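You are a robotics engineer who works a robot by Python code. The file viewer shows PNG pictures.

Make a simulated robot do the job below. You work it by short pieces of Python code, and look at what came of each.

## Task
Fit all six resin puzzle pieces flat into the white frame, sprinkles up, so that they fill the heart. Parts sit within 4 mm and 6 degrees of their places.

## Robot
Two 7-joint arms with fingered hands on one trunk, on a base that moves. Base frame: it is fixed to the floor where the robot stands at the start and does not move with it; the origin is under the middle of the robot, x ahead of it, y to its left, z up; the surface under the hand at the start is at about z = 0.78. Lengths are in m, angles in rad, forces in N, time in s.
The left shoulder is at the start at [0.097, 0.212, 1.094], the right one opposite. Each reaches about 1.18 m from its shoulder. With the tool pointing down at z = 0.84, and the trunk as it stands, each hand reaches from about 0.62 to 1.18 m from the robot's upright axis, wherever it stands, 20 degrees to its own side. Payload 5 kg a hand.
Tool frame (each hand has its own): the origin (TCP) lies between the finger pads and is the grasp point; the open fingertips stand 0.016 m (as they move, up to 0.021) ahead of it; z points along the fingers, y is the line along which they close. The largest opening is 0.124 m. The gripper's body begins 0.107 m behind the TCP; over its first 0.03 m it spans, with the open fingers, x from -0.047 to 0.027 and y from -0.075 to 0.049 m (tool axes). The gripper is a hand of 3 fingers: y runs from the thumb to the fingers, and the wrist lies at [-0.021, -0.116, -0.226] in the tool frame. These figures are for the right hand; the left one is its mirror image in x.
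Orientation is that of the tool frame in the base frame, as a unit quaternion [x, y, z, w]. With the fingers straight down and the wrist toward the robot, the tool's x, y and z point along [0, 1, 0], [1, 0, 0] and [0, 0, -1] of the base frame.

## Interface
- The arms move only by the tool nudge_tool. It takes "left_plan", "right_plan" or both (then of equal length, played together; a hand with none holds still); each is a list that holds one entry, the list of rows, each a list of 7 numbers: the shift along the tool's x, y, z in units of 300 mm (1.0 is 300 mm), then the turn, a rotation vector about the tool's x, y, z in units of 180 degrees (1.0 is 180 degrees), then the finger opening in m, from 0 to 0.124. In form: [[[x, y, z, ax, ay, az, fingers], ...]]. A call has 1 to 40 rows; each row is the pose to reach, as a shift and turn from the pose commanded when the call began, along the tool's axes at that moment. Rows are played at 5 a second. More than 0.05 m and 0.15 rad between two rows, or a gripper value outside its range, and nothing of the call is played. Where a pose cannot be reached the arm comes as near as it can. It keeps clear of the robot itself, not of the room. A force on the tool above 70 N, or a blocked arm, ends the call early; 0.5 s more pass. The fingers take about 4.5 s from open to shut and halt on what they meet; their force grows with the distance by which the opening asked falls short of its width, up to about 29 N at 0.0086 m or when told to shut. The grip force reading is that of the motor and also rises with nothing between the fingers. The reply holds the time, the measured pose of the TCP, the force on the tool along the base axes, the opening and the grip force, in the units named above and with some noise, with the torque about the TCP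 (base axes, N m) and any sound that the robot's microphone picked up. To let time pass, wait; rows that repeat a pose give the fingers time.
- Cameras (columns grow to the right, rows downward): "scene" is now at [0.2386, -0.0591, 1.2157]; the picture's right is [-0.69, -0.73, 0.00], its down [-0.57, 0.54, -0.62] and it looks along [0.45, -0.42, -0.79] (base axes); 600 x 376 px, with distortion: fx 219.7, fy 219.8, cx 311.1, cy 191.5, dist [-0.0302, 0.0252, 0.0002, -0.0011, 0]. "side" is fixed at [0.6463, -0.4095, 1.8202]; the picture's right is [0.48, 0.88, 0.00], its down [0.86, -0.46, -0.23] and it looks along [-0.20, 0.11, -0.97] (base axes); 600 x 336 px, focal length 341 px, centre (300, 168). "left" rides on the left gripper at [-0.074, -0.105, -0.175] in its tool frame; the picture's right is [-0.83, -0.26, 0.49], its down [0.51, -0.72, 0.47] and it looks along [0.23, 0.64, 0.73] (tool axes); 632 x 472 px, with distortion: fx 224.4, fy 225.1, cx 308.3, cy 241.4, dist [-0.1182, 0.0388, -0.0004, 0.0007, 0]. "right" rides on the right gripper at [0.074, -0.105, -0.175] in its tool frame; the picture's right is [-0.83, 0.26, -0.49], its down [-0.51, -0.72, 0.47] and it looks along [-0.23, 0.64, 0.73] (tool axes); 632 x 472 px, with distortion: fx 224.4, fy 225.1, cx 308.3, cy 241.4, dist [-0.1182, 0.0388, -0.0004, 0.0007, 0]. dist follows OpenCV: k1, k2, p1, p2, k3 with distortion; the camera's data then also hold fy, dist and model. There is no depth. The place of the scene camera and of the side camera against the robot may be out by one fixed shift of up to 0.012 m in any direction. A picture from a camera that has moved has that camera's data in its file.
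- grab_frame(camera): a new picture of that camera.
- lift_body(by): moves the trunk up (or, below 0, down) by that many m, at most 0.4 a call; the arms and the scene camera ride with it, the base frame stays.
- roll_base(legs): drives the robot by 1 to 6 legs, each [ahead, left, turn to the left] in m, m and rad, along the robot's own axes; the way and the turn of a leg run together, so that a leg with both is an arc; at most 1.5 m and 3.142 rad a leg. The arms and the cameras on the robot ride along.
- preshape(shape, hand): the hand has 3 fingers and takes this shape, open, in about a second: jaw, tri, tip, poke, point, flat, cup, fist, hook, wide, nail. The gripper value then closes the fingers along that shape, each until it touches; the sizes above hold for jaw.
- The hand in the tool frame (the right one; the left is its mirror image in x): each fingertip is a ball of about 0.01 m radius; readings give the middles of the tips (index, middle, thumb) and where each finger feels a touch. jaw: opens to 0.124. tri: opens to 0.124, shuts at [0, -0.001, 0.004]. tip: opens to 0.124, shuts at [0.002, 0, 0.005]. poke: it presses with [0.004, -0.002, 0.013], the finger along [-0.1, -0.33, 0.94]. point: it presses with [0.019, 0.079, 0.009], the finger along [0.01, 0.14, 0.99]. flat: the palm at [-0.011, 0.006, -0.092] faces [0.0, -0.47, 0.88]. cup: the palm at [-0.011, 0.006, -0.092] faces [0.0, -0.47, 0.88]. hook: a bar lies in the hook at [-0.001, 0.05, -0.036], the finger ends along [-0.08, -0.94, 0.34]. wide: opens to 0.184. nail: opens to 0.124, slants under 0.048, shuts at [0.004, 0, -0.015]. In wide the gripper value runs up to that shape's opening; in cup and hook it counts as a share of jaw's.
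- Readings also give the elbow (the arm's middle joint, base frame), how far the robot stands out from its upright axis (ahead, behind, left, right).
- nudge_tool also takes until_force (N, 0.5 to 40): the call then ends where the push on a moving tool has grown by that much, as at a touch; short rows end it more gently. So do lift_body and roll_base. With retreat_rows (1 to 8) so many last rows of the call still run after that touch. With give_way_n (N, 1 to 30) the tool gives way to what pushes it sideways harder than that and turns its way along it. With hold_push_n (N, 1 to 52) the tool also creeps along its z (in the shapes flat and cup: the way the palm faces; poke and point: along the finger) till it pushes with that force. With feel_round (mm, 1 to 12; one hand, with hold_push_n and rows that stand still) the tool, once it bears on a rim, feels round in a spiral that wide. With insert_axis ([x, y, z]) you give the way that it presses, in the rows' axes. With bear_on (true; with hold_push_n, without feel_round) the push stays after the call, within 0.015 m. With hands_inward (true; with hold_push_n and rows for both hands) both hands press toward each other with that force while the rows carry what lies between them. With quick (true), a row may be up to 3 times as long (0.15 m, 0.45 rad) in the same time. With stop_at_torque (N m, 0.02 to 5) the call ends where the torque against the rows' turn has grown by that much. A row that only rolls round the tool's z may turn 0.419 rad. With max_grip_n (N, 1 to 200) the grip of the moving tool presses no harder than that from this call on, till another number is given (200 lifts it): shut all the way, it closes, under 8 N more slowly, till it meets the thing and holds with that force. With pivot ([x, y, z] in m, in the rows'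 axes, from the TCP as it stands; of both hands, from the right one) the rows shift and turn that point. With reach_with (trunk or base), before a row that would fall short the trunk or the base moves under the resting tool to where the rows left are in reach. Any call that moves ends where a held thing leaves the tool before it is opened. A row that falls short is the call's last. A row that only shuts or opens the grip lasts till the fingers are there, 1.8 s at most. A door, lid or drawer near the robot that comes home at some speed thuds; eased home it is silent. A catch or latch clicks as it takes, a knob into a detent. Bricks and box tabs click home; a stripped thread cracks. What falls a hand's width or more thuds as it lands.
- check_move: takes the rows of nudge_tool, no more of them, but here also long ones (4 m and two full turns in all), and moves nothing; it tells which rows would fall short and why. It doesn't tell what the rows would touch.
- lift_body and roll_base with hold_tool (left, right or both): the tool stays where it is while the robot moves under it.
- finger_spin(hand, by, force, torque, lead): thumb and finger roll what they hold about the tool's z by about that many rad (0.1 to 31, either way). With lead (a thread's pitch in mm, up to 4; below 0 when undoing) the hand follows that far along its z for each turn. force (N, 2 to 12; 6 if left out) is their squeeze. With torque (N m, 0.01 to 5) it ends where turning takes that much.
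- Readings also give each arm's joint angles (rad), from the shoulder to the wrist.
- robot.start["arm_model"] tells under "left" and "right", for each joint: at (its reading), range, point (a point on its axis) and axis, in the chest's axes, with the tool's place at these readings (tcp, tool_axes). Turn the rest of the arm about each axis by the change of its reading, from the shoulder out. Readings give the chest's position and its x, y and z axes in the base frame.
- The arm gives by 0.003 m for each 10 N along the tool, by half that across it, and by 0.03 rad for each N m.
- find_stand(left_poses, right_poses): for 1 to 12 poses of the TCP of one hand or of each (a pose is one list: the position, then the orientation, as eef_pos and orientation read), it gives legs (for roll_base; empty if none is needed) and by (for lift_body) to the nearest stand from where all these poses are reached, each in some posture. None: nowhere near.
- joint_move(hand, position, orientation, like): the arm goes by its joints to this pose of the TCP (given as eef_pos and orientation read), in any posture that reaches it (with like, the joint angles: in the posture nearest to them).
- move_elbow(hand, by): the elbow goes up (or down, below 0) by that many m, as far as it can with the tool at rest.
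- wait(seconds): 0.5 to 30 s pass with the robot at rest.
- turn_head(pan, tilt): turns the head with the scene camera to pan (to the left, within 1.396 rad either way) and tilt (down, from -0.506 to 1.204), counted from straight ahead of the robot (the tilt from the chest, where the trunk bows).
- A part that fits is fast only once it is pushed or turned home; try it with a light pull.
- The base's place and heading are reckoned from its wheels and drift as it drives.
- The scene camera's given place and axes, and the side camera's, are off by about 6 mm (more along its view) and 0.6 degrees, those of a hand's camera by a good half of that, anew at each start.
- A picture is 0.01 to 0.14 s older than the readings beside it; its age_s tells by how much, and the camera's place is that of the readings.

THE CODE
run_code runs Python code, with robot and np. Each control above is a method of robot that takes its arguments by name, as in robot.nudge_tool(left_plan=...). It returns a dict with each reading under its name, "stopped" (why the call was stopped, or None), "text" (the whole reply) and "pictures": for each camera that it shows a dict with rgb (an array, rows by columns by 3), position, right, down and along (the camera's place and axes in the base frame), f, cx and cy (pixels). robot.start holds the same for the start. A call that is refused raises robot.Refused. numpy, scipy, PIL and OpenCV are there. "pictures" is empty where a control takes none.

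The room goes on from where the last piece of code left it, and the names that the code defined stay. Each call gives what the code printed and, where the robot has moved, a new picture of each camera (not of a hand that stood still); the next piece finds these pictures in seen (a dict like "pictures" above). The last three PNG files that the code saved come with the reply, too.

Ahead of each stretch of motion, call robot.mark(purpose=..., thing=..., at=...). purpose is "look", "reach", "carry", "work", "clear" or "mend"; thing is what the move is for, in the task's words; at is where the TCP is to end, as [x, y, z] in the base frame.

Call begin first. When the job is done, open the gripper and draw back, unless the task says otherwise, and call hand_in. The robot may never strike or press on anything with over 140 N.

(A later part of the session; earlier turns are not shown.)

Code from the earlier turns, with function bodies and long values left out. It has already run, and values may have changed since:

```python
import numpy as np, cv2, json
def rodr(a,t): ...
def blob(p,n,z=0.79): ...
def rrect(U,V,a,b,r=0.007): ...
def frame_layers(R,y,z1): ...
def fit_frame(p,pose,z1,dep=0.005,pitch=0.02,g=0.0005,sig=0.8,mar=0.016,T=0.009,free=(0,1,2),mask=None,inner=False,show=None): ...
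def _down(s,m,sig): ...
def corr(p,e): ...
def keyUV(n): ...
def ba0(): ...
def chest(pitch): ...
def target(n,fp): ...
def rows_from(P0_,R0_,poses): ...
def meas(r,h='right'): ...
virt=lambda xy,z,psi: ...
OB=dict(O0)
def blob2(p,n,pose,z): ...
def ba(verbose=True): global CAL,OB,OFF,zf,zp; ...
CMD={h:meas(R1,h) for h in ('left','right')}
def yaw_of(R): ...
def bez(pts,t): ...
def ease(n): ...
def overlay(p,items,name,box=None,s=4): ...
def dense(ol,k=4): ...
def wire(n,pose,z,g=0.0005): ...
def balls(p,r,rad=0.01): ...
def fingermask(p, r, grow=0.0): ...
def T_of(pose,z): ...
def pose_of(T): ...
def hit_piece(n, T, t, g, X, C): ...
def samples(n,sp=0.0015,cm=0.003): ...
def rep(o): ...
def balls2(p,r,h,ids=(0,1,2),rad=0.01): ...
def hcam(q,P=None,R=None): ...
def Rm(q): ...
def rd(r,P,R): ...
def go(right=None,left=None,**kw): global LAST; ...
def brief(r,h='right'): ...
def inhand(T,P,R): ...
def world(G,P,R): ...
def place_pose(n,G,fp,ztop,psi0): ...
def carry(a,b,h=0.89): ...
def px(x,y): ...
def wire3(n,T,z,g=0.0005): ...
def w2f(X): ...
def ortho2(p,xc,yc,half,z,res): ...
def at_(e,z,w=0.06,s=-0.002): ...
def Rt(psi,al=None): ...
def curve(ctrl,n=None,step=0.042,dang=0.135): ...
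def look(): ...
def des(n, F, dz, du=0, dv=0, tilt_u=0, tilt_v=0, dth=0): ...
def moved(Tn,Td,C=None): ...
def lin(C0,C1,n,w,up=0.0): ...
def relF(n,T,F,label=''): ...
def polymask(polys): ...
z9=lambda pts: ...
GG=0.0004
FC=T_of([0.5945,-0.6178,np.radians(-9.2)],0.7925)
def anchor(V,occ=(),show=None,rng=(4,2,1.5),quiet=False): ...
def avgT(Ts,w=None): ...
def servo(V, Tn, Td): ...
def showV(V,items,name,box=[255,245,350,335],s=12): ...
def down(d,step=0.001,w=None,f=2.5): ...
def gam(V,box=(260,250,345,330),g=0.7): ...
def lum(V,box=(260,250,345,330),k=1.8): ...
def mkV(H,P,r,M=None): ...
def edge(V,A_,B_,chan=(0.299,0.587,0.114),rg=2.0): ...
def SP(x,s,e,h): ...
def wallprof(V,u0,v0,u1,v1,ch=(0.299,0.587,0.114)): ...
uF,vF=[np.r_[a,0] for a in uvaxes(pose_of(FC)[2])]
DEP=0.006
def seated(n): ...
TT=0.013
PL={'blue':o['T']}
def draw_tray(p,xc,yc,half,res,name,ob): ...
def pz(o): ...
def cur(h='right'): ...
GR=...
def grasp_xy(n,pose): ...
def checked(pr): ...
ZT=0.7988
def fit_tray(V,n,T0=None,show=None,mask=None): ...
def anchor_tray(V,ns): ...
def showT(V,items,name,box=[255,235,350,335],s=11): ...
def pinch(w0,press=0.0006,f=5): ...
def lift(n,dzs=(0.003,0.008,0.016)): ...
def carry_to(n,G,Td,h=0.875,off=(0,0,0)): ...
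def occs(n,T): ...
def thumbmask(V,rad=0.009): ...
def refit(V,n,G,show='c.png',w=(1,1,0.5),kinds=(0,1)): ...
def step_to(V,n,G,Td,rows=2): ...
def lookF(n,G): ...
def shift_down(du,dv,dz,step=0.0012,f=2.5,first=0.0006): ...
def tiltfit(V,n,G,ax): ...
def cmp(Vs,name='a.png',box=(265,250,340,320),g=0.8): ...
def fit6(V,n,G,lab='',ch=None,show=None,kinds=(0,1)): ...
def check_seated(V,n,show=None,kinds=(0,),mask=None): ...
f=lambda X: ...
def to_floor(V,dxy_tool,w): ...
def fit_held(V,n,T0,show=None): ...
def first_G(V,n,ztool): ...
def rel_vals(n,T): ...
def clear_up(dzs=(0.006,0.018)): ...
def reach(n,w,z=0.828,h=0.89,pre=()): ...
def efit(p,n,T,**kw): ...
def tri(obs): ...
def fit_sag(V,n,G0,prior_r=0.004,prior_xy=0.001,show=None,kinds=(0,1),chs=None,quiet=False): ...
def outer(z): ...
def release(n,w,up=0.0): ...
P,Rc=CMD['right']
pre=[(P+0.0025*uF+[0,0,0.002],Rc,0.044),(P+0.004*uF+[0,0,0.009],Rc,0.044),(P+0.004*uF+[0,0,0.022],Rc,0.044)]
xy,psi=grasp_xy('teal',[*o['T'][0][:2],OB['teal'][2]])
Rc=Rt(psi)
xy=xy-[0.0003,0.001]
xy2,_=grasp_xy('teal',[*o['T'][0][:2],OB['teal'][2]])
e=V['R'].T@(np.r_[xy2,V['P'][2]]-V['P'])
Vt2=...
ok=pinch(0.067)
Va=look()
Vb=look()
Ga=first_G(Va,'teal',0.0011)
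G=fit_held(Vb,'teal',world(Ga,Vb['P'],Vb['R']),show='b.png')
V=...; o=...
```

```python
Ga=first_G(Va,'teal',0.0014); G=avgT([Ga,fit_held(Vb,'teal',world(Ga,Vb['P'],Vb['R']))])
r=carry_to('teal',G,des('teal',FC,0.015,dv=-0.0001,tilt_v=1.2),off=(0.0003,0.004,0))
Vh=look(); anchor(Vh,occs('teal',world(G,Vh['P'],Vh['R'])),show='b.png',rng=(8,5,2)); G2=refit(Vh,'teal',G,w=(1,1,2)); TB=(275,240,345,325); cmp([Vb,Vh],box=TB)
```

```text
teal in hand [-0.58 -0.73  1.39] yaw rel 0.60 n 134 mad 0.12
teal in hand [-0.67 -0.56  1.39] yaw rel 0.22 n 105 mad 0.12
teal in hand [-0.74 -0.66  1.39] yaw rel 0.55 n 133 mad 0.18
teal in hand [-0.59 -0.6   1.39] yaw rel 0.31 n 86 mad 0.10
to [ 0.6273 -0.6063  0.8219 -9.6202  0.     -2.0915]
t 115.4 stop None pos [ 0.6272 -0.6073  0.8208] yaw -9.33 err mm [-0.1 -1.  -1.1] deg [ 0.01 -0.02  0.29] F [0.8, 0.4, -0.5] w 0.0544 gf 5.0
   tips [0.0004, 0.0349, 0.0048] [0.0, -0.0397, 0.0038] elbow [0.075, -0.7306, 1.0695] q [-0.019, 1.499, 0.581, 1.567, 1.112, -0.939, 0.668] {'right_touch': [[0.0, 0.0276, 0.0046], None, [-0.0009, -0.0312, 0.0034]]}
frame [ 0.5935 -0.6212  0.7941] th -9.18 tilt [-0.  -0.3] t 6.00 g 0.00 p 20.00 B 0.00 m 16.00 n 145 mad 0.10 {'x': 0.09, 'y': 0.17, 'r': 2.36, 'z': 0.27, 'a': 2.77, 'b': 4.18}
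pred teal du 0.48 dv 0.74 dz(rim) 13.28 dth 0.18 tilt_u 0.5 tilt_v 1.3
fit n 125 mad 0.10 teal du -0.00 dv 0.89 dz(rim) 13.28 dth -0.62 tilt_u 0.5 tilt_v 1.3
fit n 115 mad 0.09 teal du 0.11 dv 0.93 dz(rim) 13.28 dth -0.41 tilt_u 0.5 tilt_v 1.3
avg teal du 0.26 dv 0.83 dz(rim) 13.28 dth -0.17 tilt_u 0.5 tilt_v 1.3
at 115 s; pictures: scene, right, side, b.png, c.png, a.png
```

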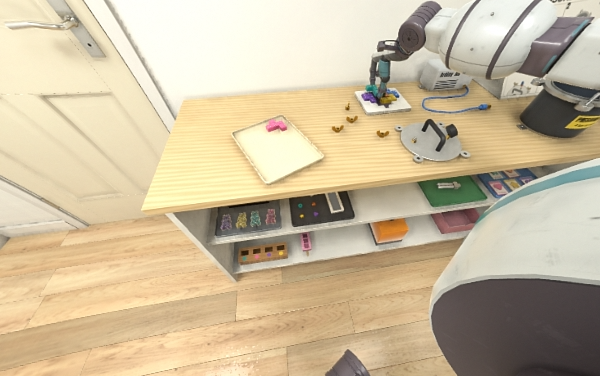

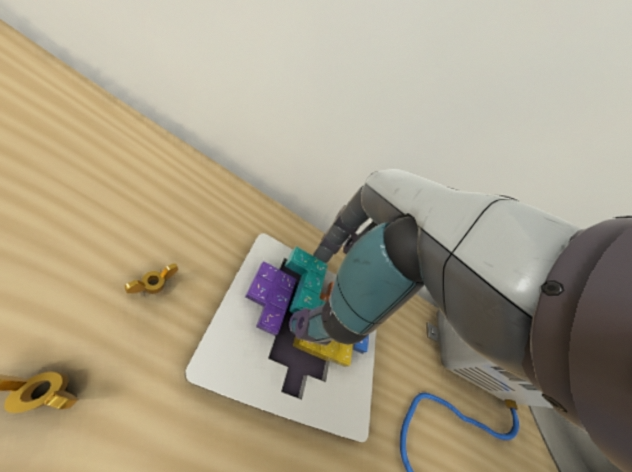

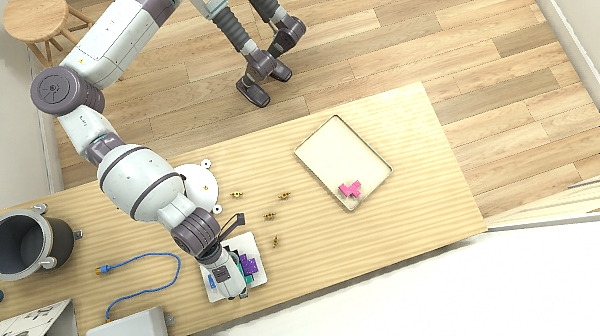

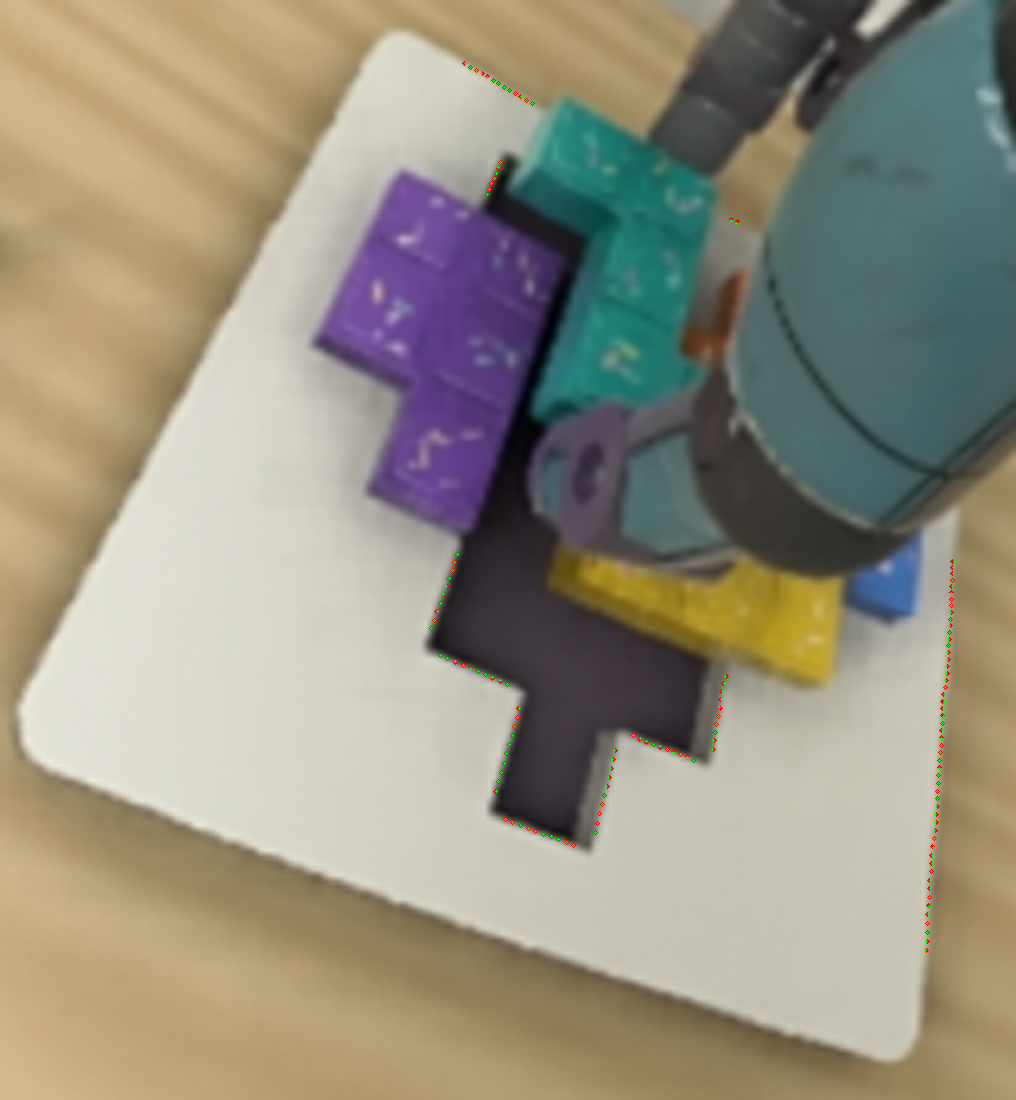

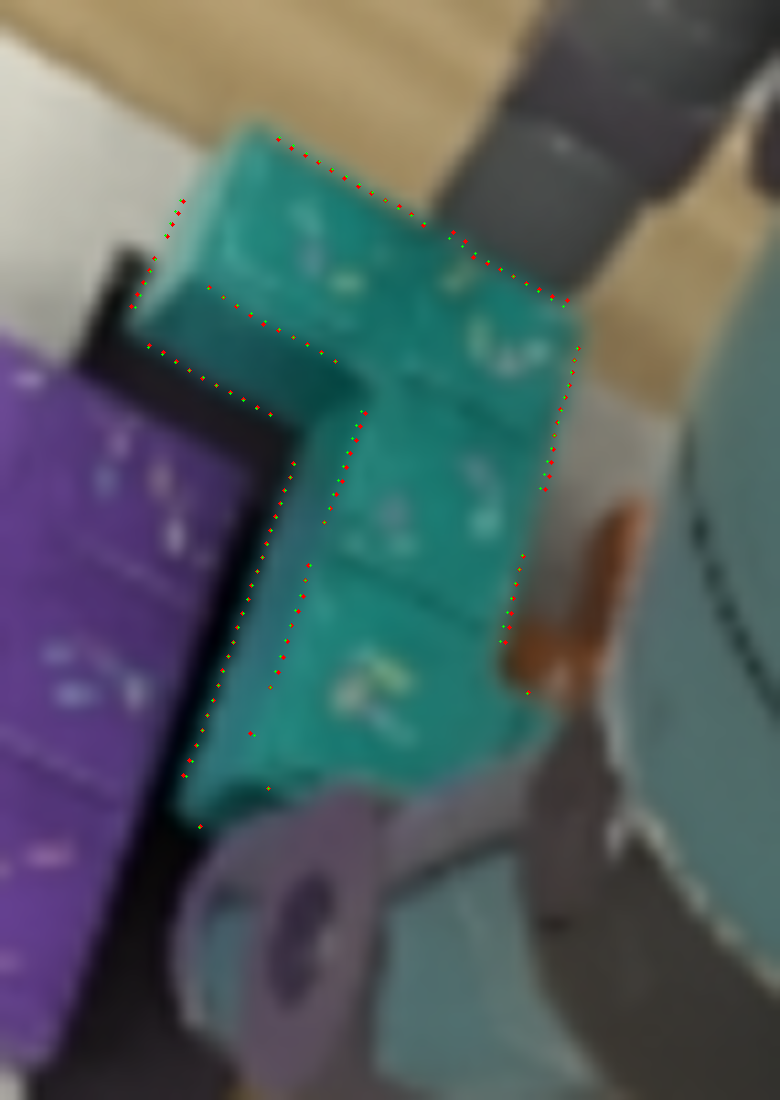

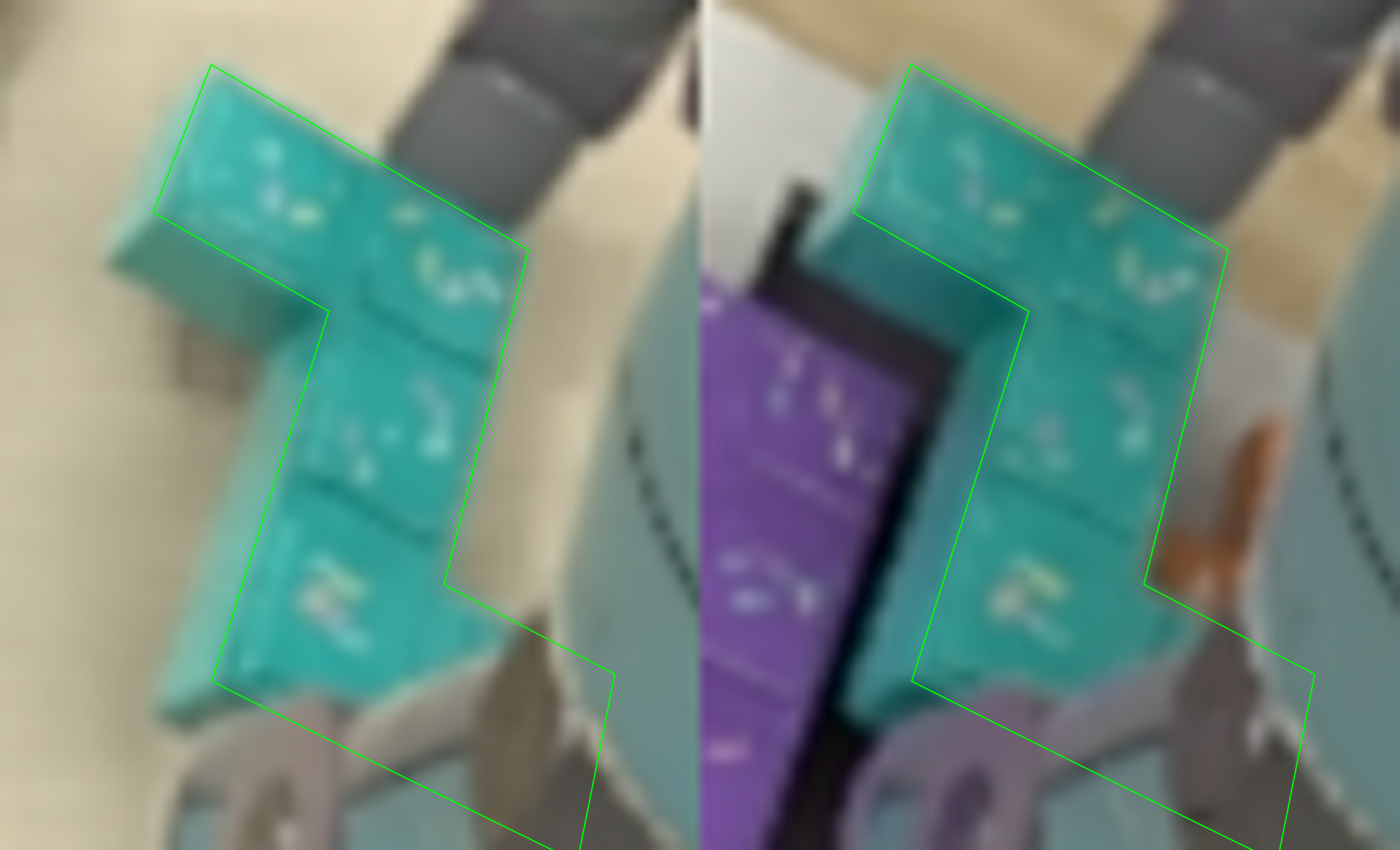

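```python
import inspect
Vh=lookF('teal',G)
G=refit(Vh,'teal',G,w=(1,1,0.5))
showV(Vh,[(k,seated(k)) for k in list(PL)]+[('teal',world(G,Vh['P'],Vh['R']))],'a.png',box=[240,220,350,335],s=10)
```

```text
frame [ 0.5935 -0.6212  0.7941] th -9.17 tilt [-0.1 -0.3] t 6.00 g 0.00 p 20.00 B 0.00 m 16.00 n 145 mad 0.10 {'x': 0.09, 'y': 0.17, 'r': 2.36, 'z': 0.27, 'a': 2.76, 'b': 4.18}
now teal du 0.48 dv 0.74 dz(rim) 13.28 dth 0.17 tilt_u 0.5 tilt_v 1.3
pred teal du 0.48 dv 0.74 dz(rim) 13.28 dth 0.17 tilt_u 0.5 tilt_v 1.3
fit n 124 mad 0.10 teal du -0.01 dv 0.89 dz(rim) 13.28 dth -0.61 tilt_u 0.5 tilt_v 1.3
fit n 114 mad 0.09 teal du 0.13 dv 0.95 dz(rim) 13.28 dth -0.43 tilt_u 0.5 tilt_v 1.3
avg teal du 0.14 dv 0.88 dz(rim) 13.28 dth -0.38 tilt_u 0.5 tilt_v 1.3
at 115 s; pictures: c.png, a.png
```

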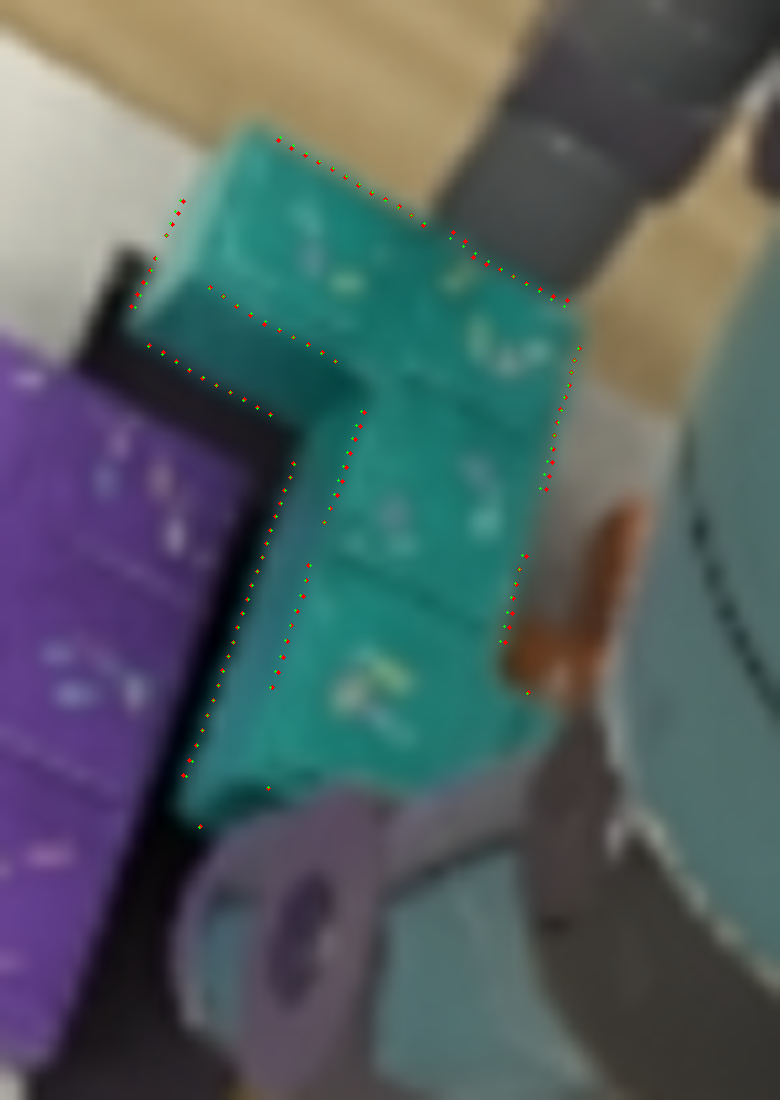

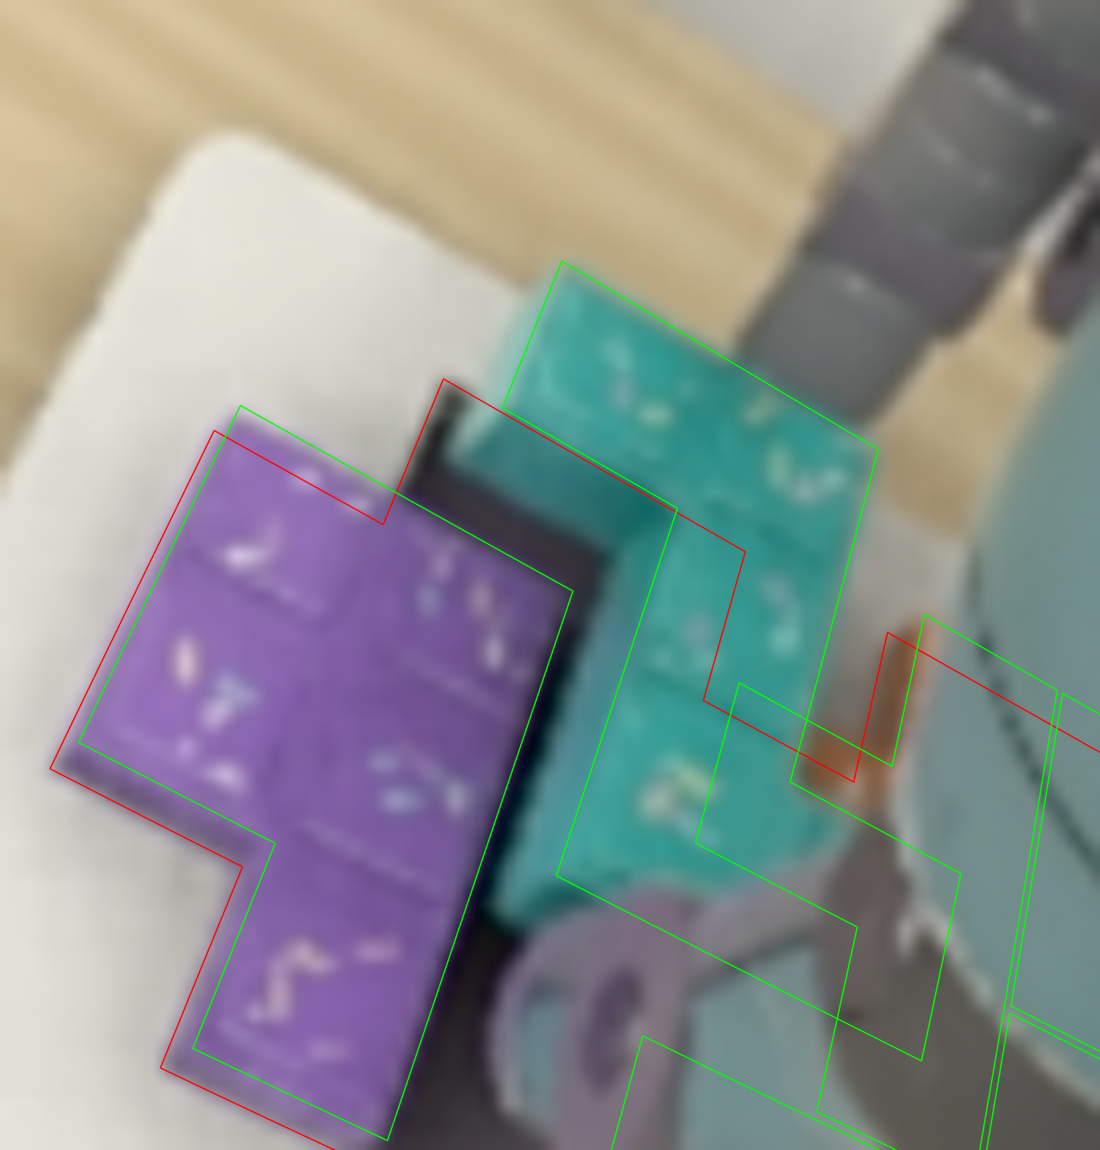

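```python
V1=step_to(Vh,'teal',G,des('teal',FC,0.0108,dv=-0.0001,tilt_v=1.2,tilt_u=0.2))
Gn=refit(V1,'teal',G,w=(1,1,1))
```

```text
shift [-0.9  0.2 -2.5]
t 116.1 stop None pos [ 0.625  -0.6072  0.8182] yaw -9.41 err mm [-1.4 -1.2 -1.2] deg [-0.23 -0.32 -0.18] F [0.0, -0.9, -0.5] w 0.0544 gf 4.8
   tips [0.0004, 0.0349, 0.0048] [0.0, -0.0397, 0.0038] elbow [0.0735, -0.7281, 1.0705] q [-0.019, 1.496, 0.579, 1.573, 1.103, -0.937, 0.674] {'right_touch': [[0.0006, 0.0283, 0.0049], None, [0.0004, -0.0311, 0.0043]]}
frame [ 0.5937 -0.6211  0.7935] th -9.15 tilt [ 0.  -0.4] t 6.00 g 0.00 p 20.00 B 0.00 m 16.00 n 143 mad 0.10 {'x': 0.09, 'y': 0.17, 'r': 2.35, 'z': 0.28, 'a': 2.85, 'b': 4.17}
now teal du 0.26 dv -0.24 dz(rim) 11.47 dth -0.36 tilt_u 0.6 tilt_v 1.5
pred teal du 0.26 dv -0.24 dz(rim) 11.47 dth -0.36 tilt_u 0.6 tilt_v 1.5
fit n 127 mad 0.10 teal du 0.12 dv -0.19 dz(rim) 11.47 dth -0.49 tilt_u 0.6 tilt_v 1.5
fit n 123 mad 0.09 teal du 0.21 dv -0.15 dz(rim) 11.47 dth -0.33 tilt_u 0.6 tilt_v 1.5
avg teal du 0.19 dv -0.20 dz(rim) 11.47 dth -0.39 tilt_u 0.6 tilt_v 1.5
at 116 s; pictures: scene, side, c.png
```

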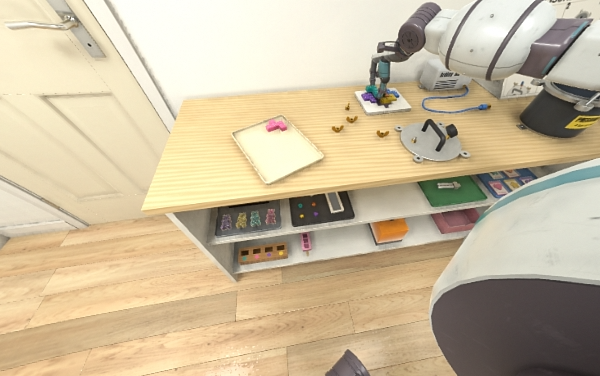

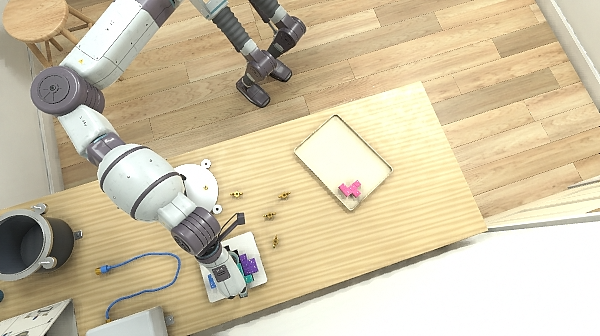

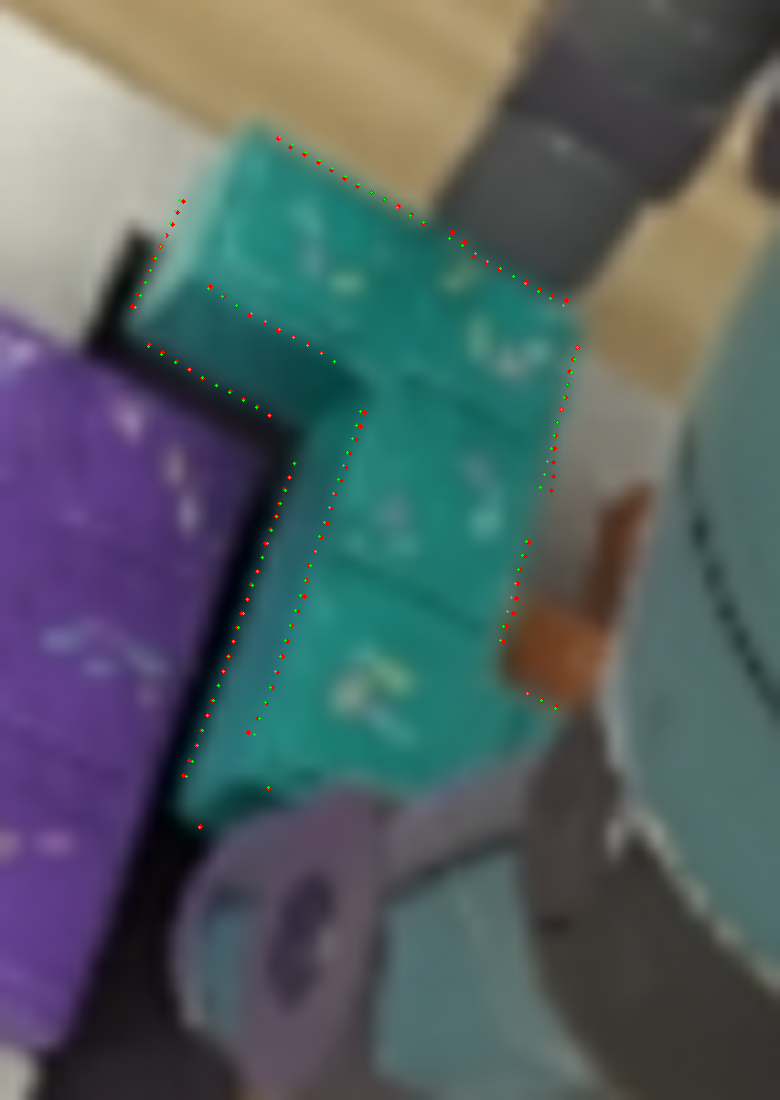

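```python
G=Gn
def turn_down(du,dv,dth,dz,step=0.0012,f=2.5,first=0.0006):
    P,R=CMD['right']; P=P+du*uF+dv*vF; R=rodr(np.array([0,0,1.]),np.radians(dth))@R; n=int(np.ceil((dz-first)/step-1e-6))
    return go(right=[(P-[0,0,first+(dz-first)*i/max(n,1)],R,0.0) for i in range(0,n+1)],until_force=f)
r=turn_down(-0.0001,0.0001,0.3,0.006,f=2.0)
V2=lookF('teal',G)
_=refit(V2,'teal',G,w=(1,1,1))
cmp([V1,V2],box=TB)
```

```text
t 117.7 stop None pos [ 0.6268 -0.6067  0.8143] yaw -9.01 err mm [ 0.3 -0.7  0.9] deg [-0.11  0.23 -0.08] F [0.2, -0.6, -0.6] w 0.0544 gf 4.7
   tips [0.0004, 0.0349, 0.0048] [0.0, -0.0397, 0.0038] elbow [0.0776, -0.7328, 1.0686] q [-0.024, 1.504, 0.567, 1.564, 1.121, -0.922, 0.665] {'right_touch': [[-0.0002, 0.0281, 0.0053], None, [-0.0005, -0.0316, 0.004]]}
frame [ 0.5936 -0.6217  0.7935] th -9.19 tilt [-0.  -0.3] t 6.00 g 0.00 p 20.00 B 0.00 m 16.00 n 141 mad 0.10 {'x': 0.09, 'y': 0.23, 'r': 3.08, 'z': 0.3, 'a': 2.6, 'b': 3.94}
now teal du -0.53 dv -0.28 dz(rim) 5.44 dth 0.00 tilt_u 0.4 tilt_v 0.9
pred teal du -0.53 dv -0.28 dz(rim) 5.44 dth 0.00 tilt_u 0.4 tilt_v 0.9
fit n 132 mad 0.09 teal du -0.47 dv -0.21 dz(rim) 5.44 dth 0.15 tilt_u 0.4 tilt_v 0.9
fit n 107 mad 0.12 teal du -0.16 dv -0.34 dz(rim) 5.44 dth 0.51 tilt_u 0.4 tilt_v 0.9
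avg teal du -0.39 dv -0.28 dz(rim) 5.44 dth 0.22 tilt_u 0.4 tilt_v 0.9
at 118 s; pictures: scene, right, side, c.png, a.png
```

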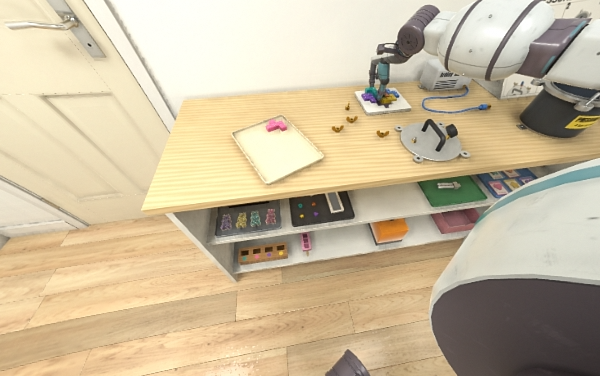

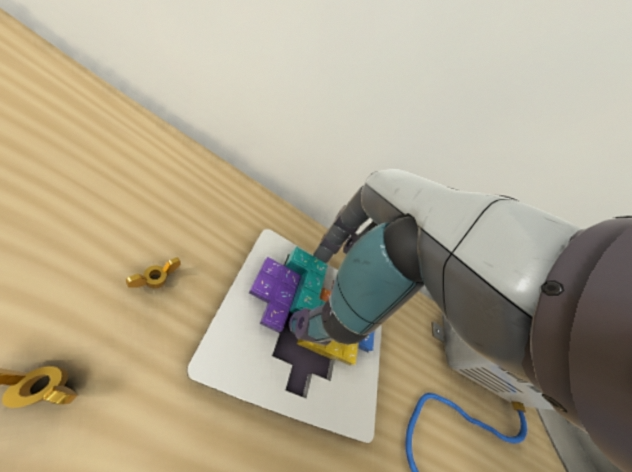

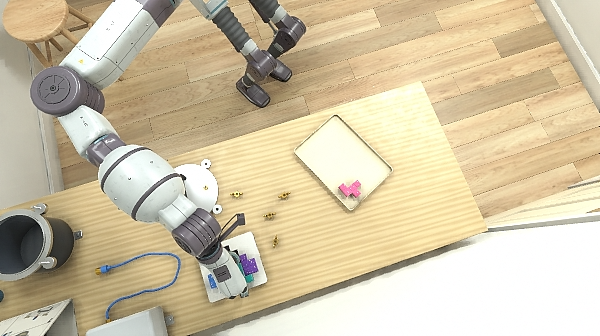

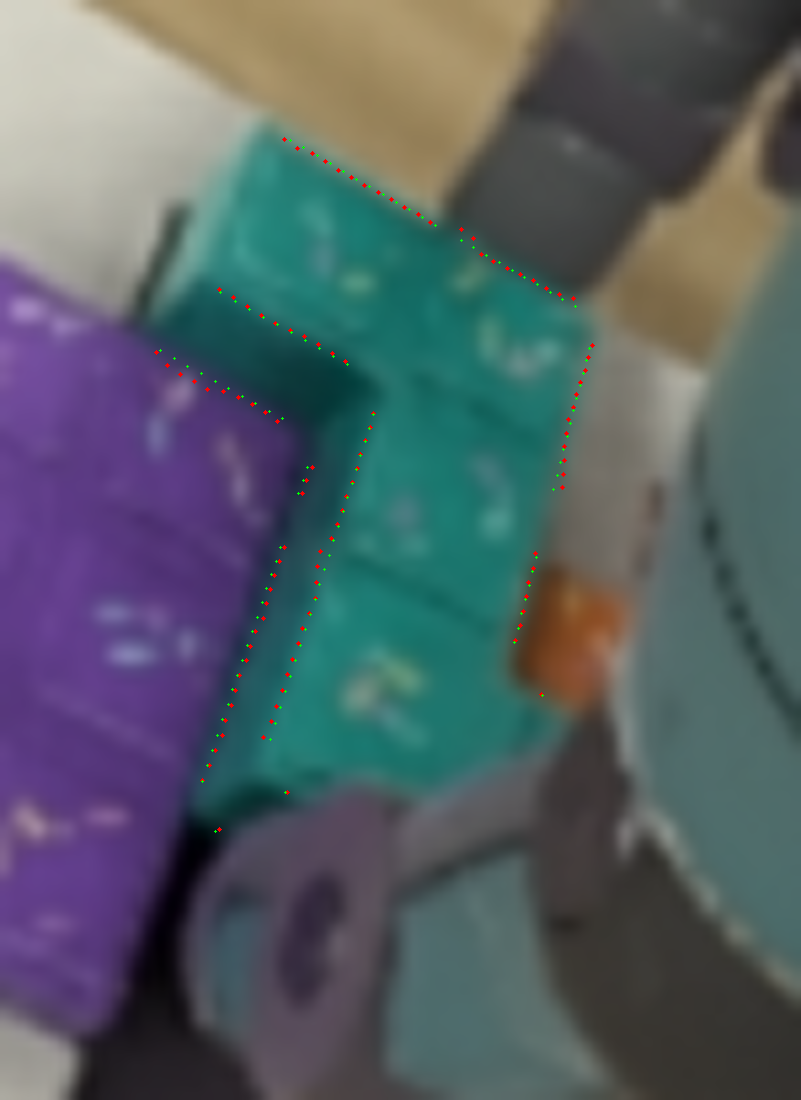

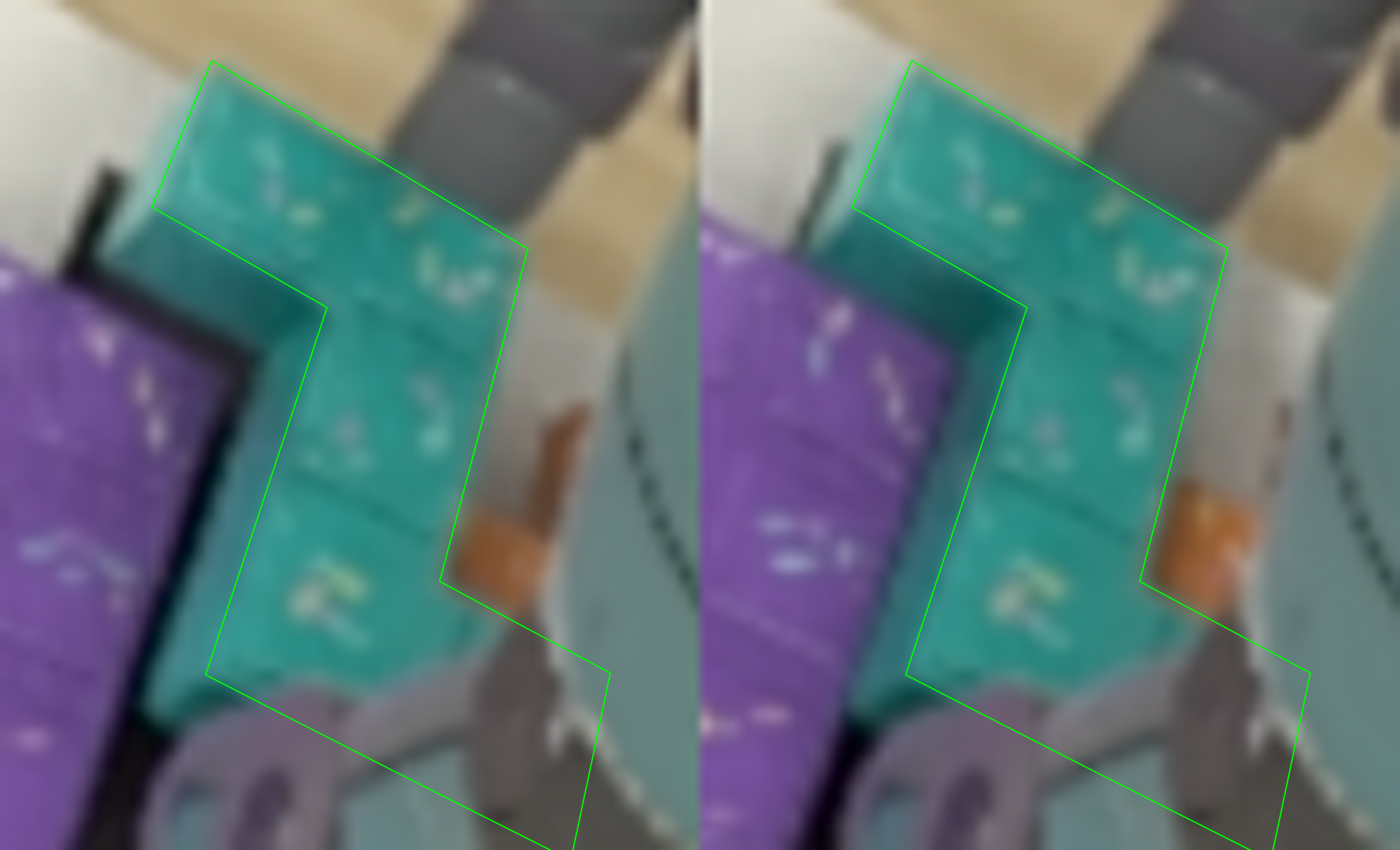

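```python
r=shift_down(0.0003,0.0001,0.0085,step=0.0011,f=2.2)
V3=lookF('teal',G)
_=refit(V3,'teal',G,w=(1,1,1),kinds=(0,))
cmp([V2,V3],box=TB)
```

```text
t 120.0 stop stopped in row 9 (right hand): the force on the tool changed by as much as was asked; the commanded pose now lies on the row's line, as far along as the tool got pos [ 0.6255 -0.6079  0.8073] yaw -9.01 err mm [-1.1 -1.6  0. ] deg [-0.11  0.23 -0.08] F [-0.7, 0.0, -0.5] w 0.0546 gf 4.5
   tips [0.0004, 0.0349, 0.0048] [-0.0002, -0.0398, 0.003] elbow [0.0782, -0.7301, 1.0723] q [-0.028, 1.506, 0.555, 1.562, 1.119, -0.908, 0.672] {'right_touch': [[0.0009, 0.0287, 0.0062], None, [0.0005, -0.0321, 0.004]]}
frame [ 0.5937 -0.6221  0.7931] th -9.11 tilt [-0.1 -0.3] t 6.00 g 0.00 p 20.00 B 0.00 m 16.00 n 150 mad 0.10 {'x': 0.09, 'y': 0.24, 'r': 3.04, 'z': 0.29, 'a': 2.71, 'b': 3.84}
now teal du -0.56 dv -0.24 dz(rim) -0.36 dth 0.06 tilt_u 0.4 tilt_v 0.9
pred teal du -0.56 dv -0.24 dz(rim) -0.36 dth 0.06 tilt_u 0.4 tilt_v 0.9
fit n 83 mad 0.10 teal du -0.67 dv -0.22 dz(rim) -0.36 dth -0.07 tilt_u 0.4 tilt_v 0.9
fit n 80 mad 0.09 teal du -0.44 dv -0.07 dz(rim) -0.36 dth 0.01 tilt_u 0.4 tilt_v 0.9
avg teal du -0.56 dv -0.18 dz(rim) -0.36 dth 0.00 tilt_u 0.4 tilt_v 0.9
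at 120 s; pictures: scene, right, side, c.png, a.png
```

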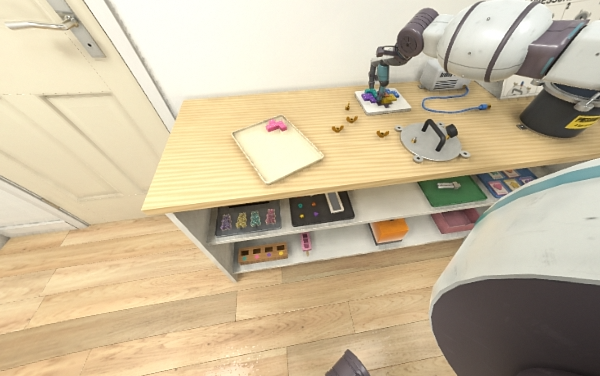

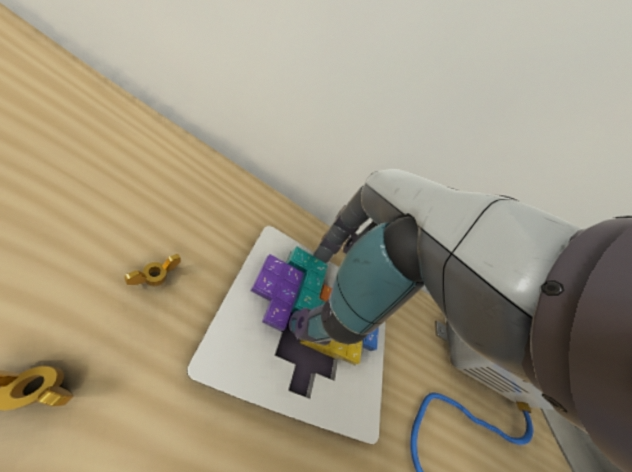

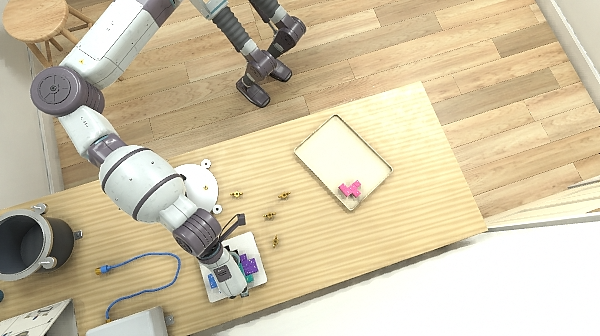

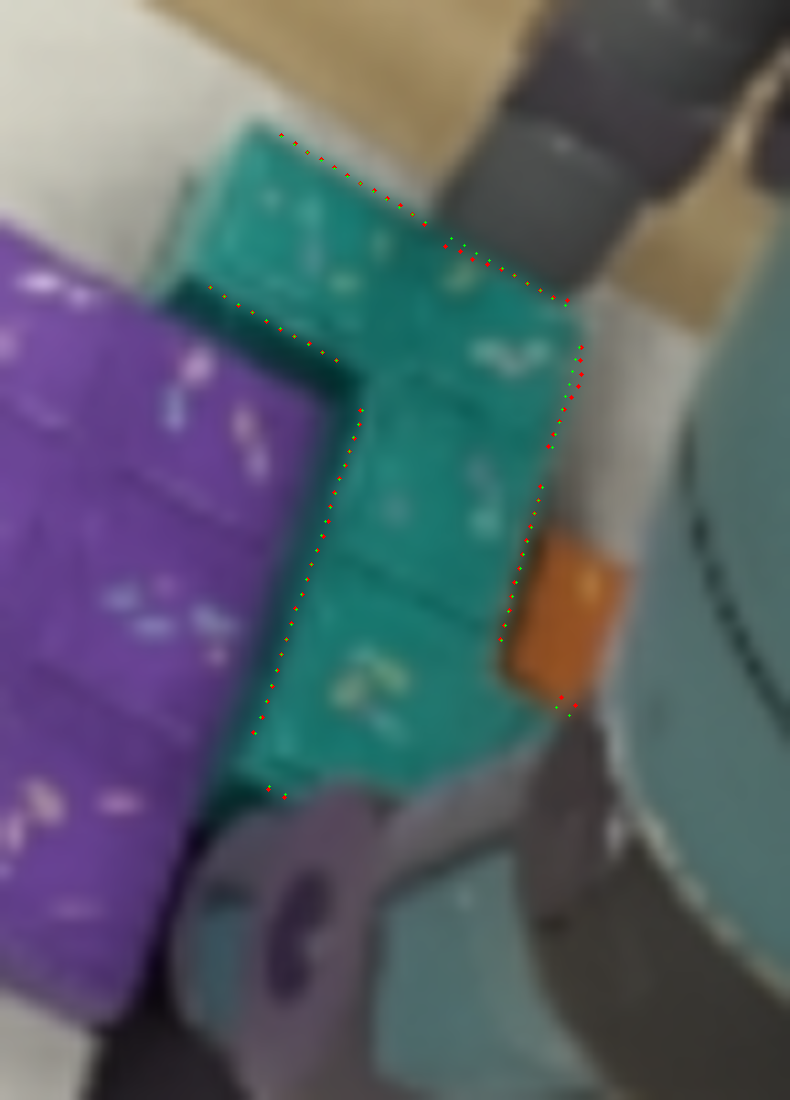

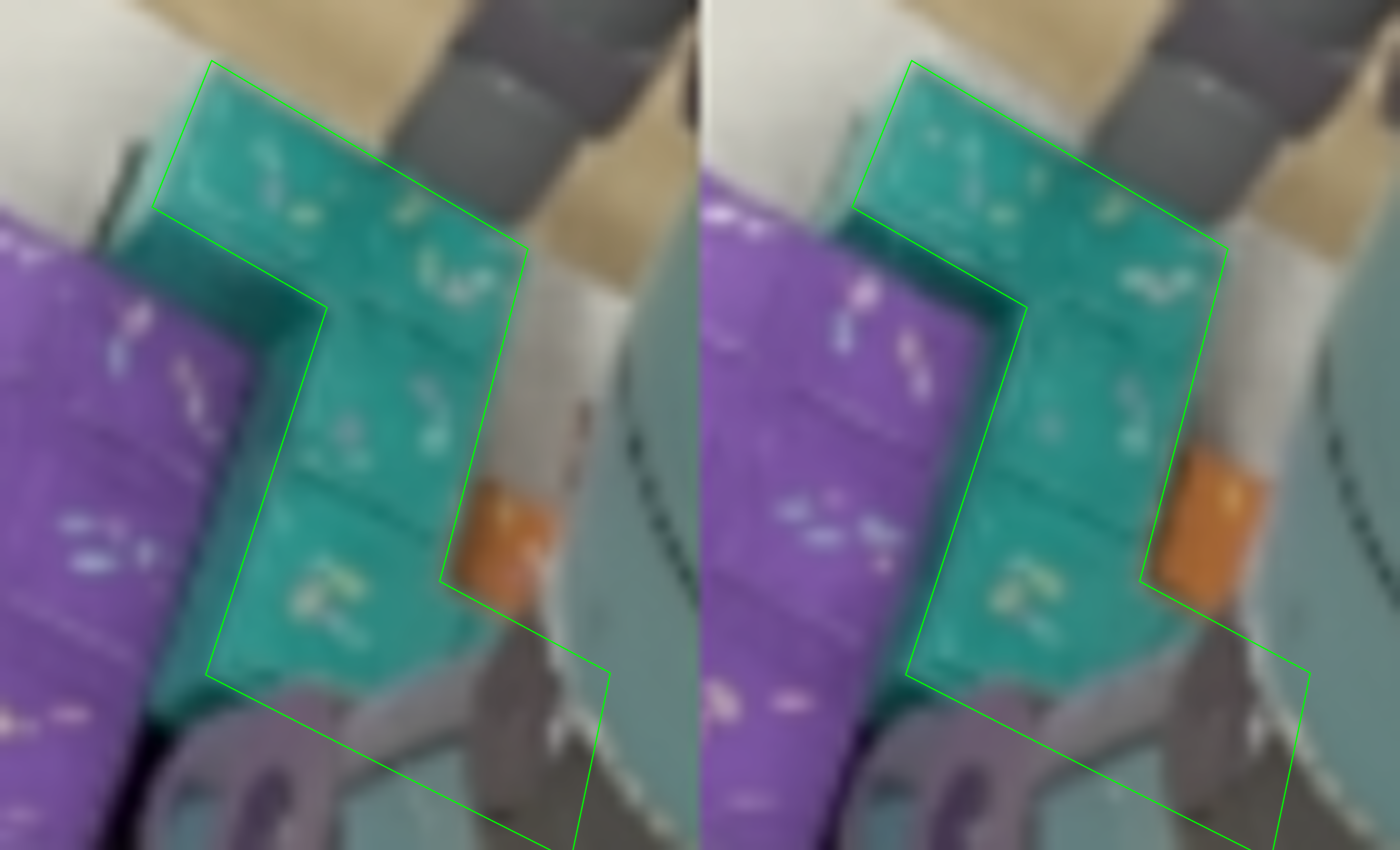

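```python
P1,Rc=CMD['right']; P1=P1+0.0005*uF+0.0001*vF+[0,0,0.0004]
r=go(right=[(P1,Rc,0.0)])
V4=lookF('teal',G)
_=refit(V4,'teal',G,w=(1,1,1),kinds=(0,),show=None)
```

```text
t 120.2 stop None pos [ 0.6256 -0.6079  0.8073] yaw -9.01 err mm [-1.  -1.1 -0.4] deg [-0.11  0.23 -0.08] F [0.2, -0.5, -0.5] w 0.0546 gf 4.9
   tips [0.0004, 0.0349, 0.0048] [-0.0002, -0.0398, 0.003] elbow [0.0782, -0.7301, 1.0723] q [-0.028, 1.506, 0.555, 1.562, 1.119, -0.908, 0.672] {'right_touch': [[0.0008, 0.0287, 0.0069], None, [-0.0002, -0.0319, 0.0035]]}
frame [ 0.5937 -0.6225  0.7936] th -9.05 tilt [-0.1 -0.3] t 6.00 g 0.00 p 20.00 B 0.00 m 16.00 n 150 mad 0.10 {'x': 0.09, 'y': 0.25, 'r': 3.02, 'z': 0.31, 'a': 2.73, 'b': 3.9}
now teal du -0.44 dv -0.17 dz(rim) -0.42 dth -0.00 tilt_u 0.4 tilt_v 0.9
pred teal du -0.44 dv -0.17 dz(rim) -0.42 dth -0.00 tilt_u 0.4 tilt_v 0.9
fit n 85 mad 0.10 teal du -0.58 dv -0.15 dz(rim) -0.42 dth -0.20 tilt_u 0.4 tilt_v 0.9
fit n 82 mad 0.09 teal du -0.31 dv 0.00 dz(rim) -0.42 dth -0.09 tilt_u 0.4 tilt_v 0.9
avg teal du -0.44 dv -0.11 dz(rim) -0.42 dth -0.10 tilt_u 0.4 tilt_v 0.9
at 120 s; pictures: scene, side
```

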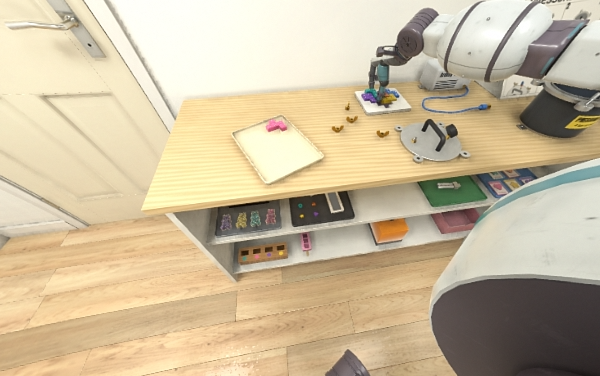

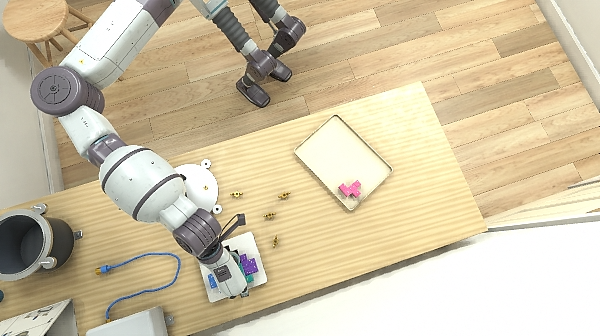

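```python
import time; time.sleep(0.4)
V4=lookF('teal',G)
_=refit(V4,'teal',G,w=(1,1,1),kinds=(0,),show=None)
cmp([V3,V4],box=TB)
```

```text
frame [ 0.5937 -0.6225  0.7936] th -9.04 tilt [-0.1 -0.3] t 6.00 g 0.00 p 20.00 B 0.00 m 16.00 n 150 mad 0.10 {'x': 0.09, 'y': 0.24, 'r': 3.09, 'z': 0.3, 'a': 2.73, 'b': 3.93}
now teal du -0.43 dv -0.16 dz(rim) -0.43 dth -0.01 tilt_u 0.4 tilt_v 0.9
pred teal du -0.43 dv -0.16 dz(rim) -0.43 dth -0.01 tilt_u 0.4 tilt_v 0.9
fit n 85 mad 0.10 teal du -0.58 dv -0.16 dz(rim) -0.43 dth -0.24 tilt_u 0.4 tilt_v 0.9
fit n 82 mad 0.09 teal du -0.30 dv 0.00 dz(rim) -0.43 dth -0.11 tilt_u 0.4 tilt_v 0.9
avg teal du -0.44 dv -0.11 dz(rim) -0.43 dth -0.12 tilt_u 0.4 tilt_v 0.9
at 120 s; pictures: a.png
```

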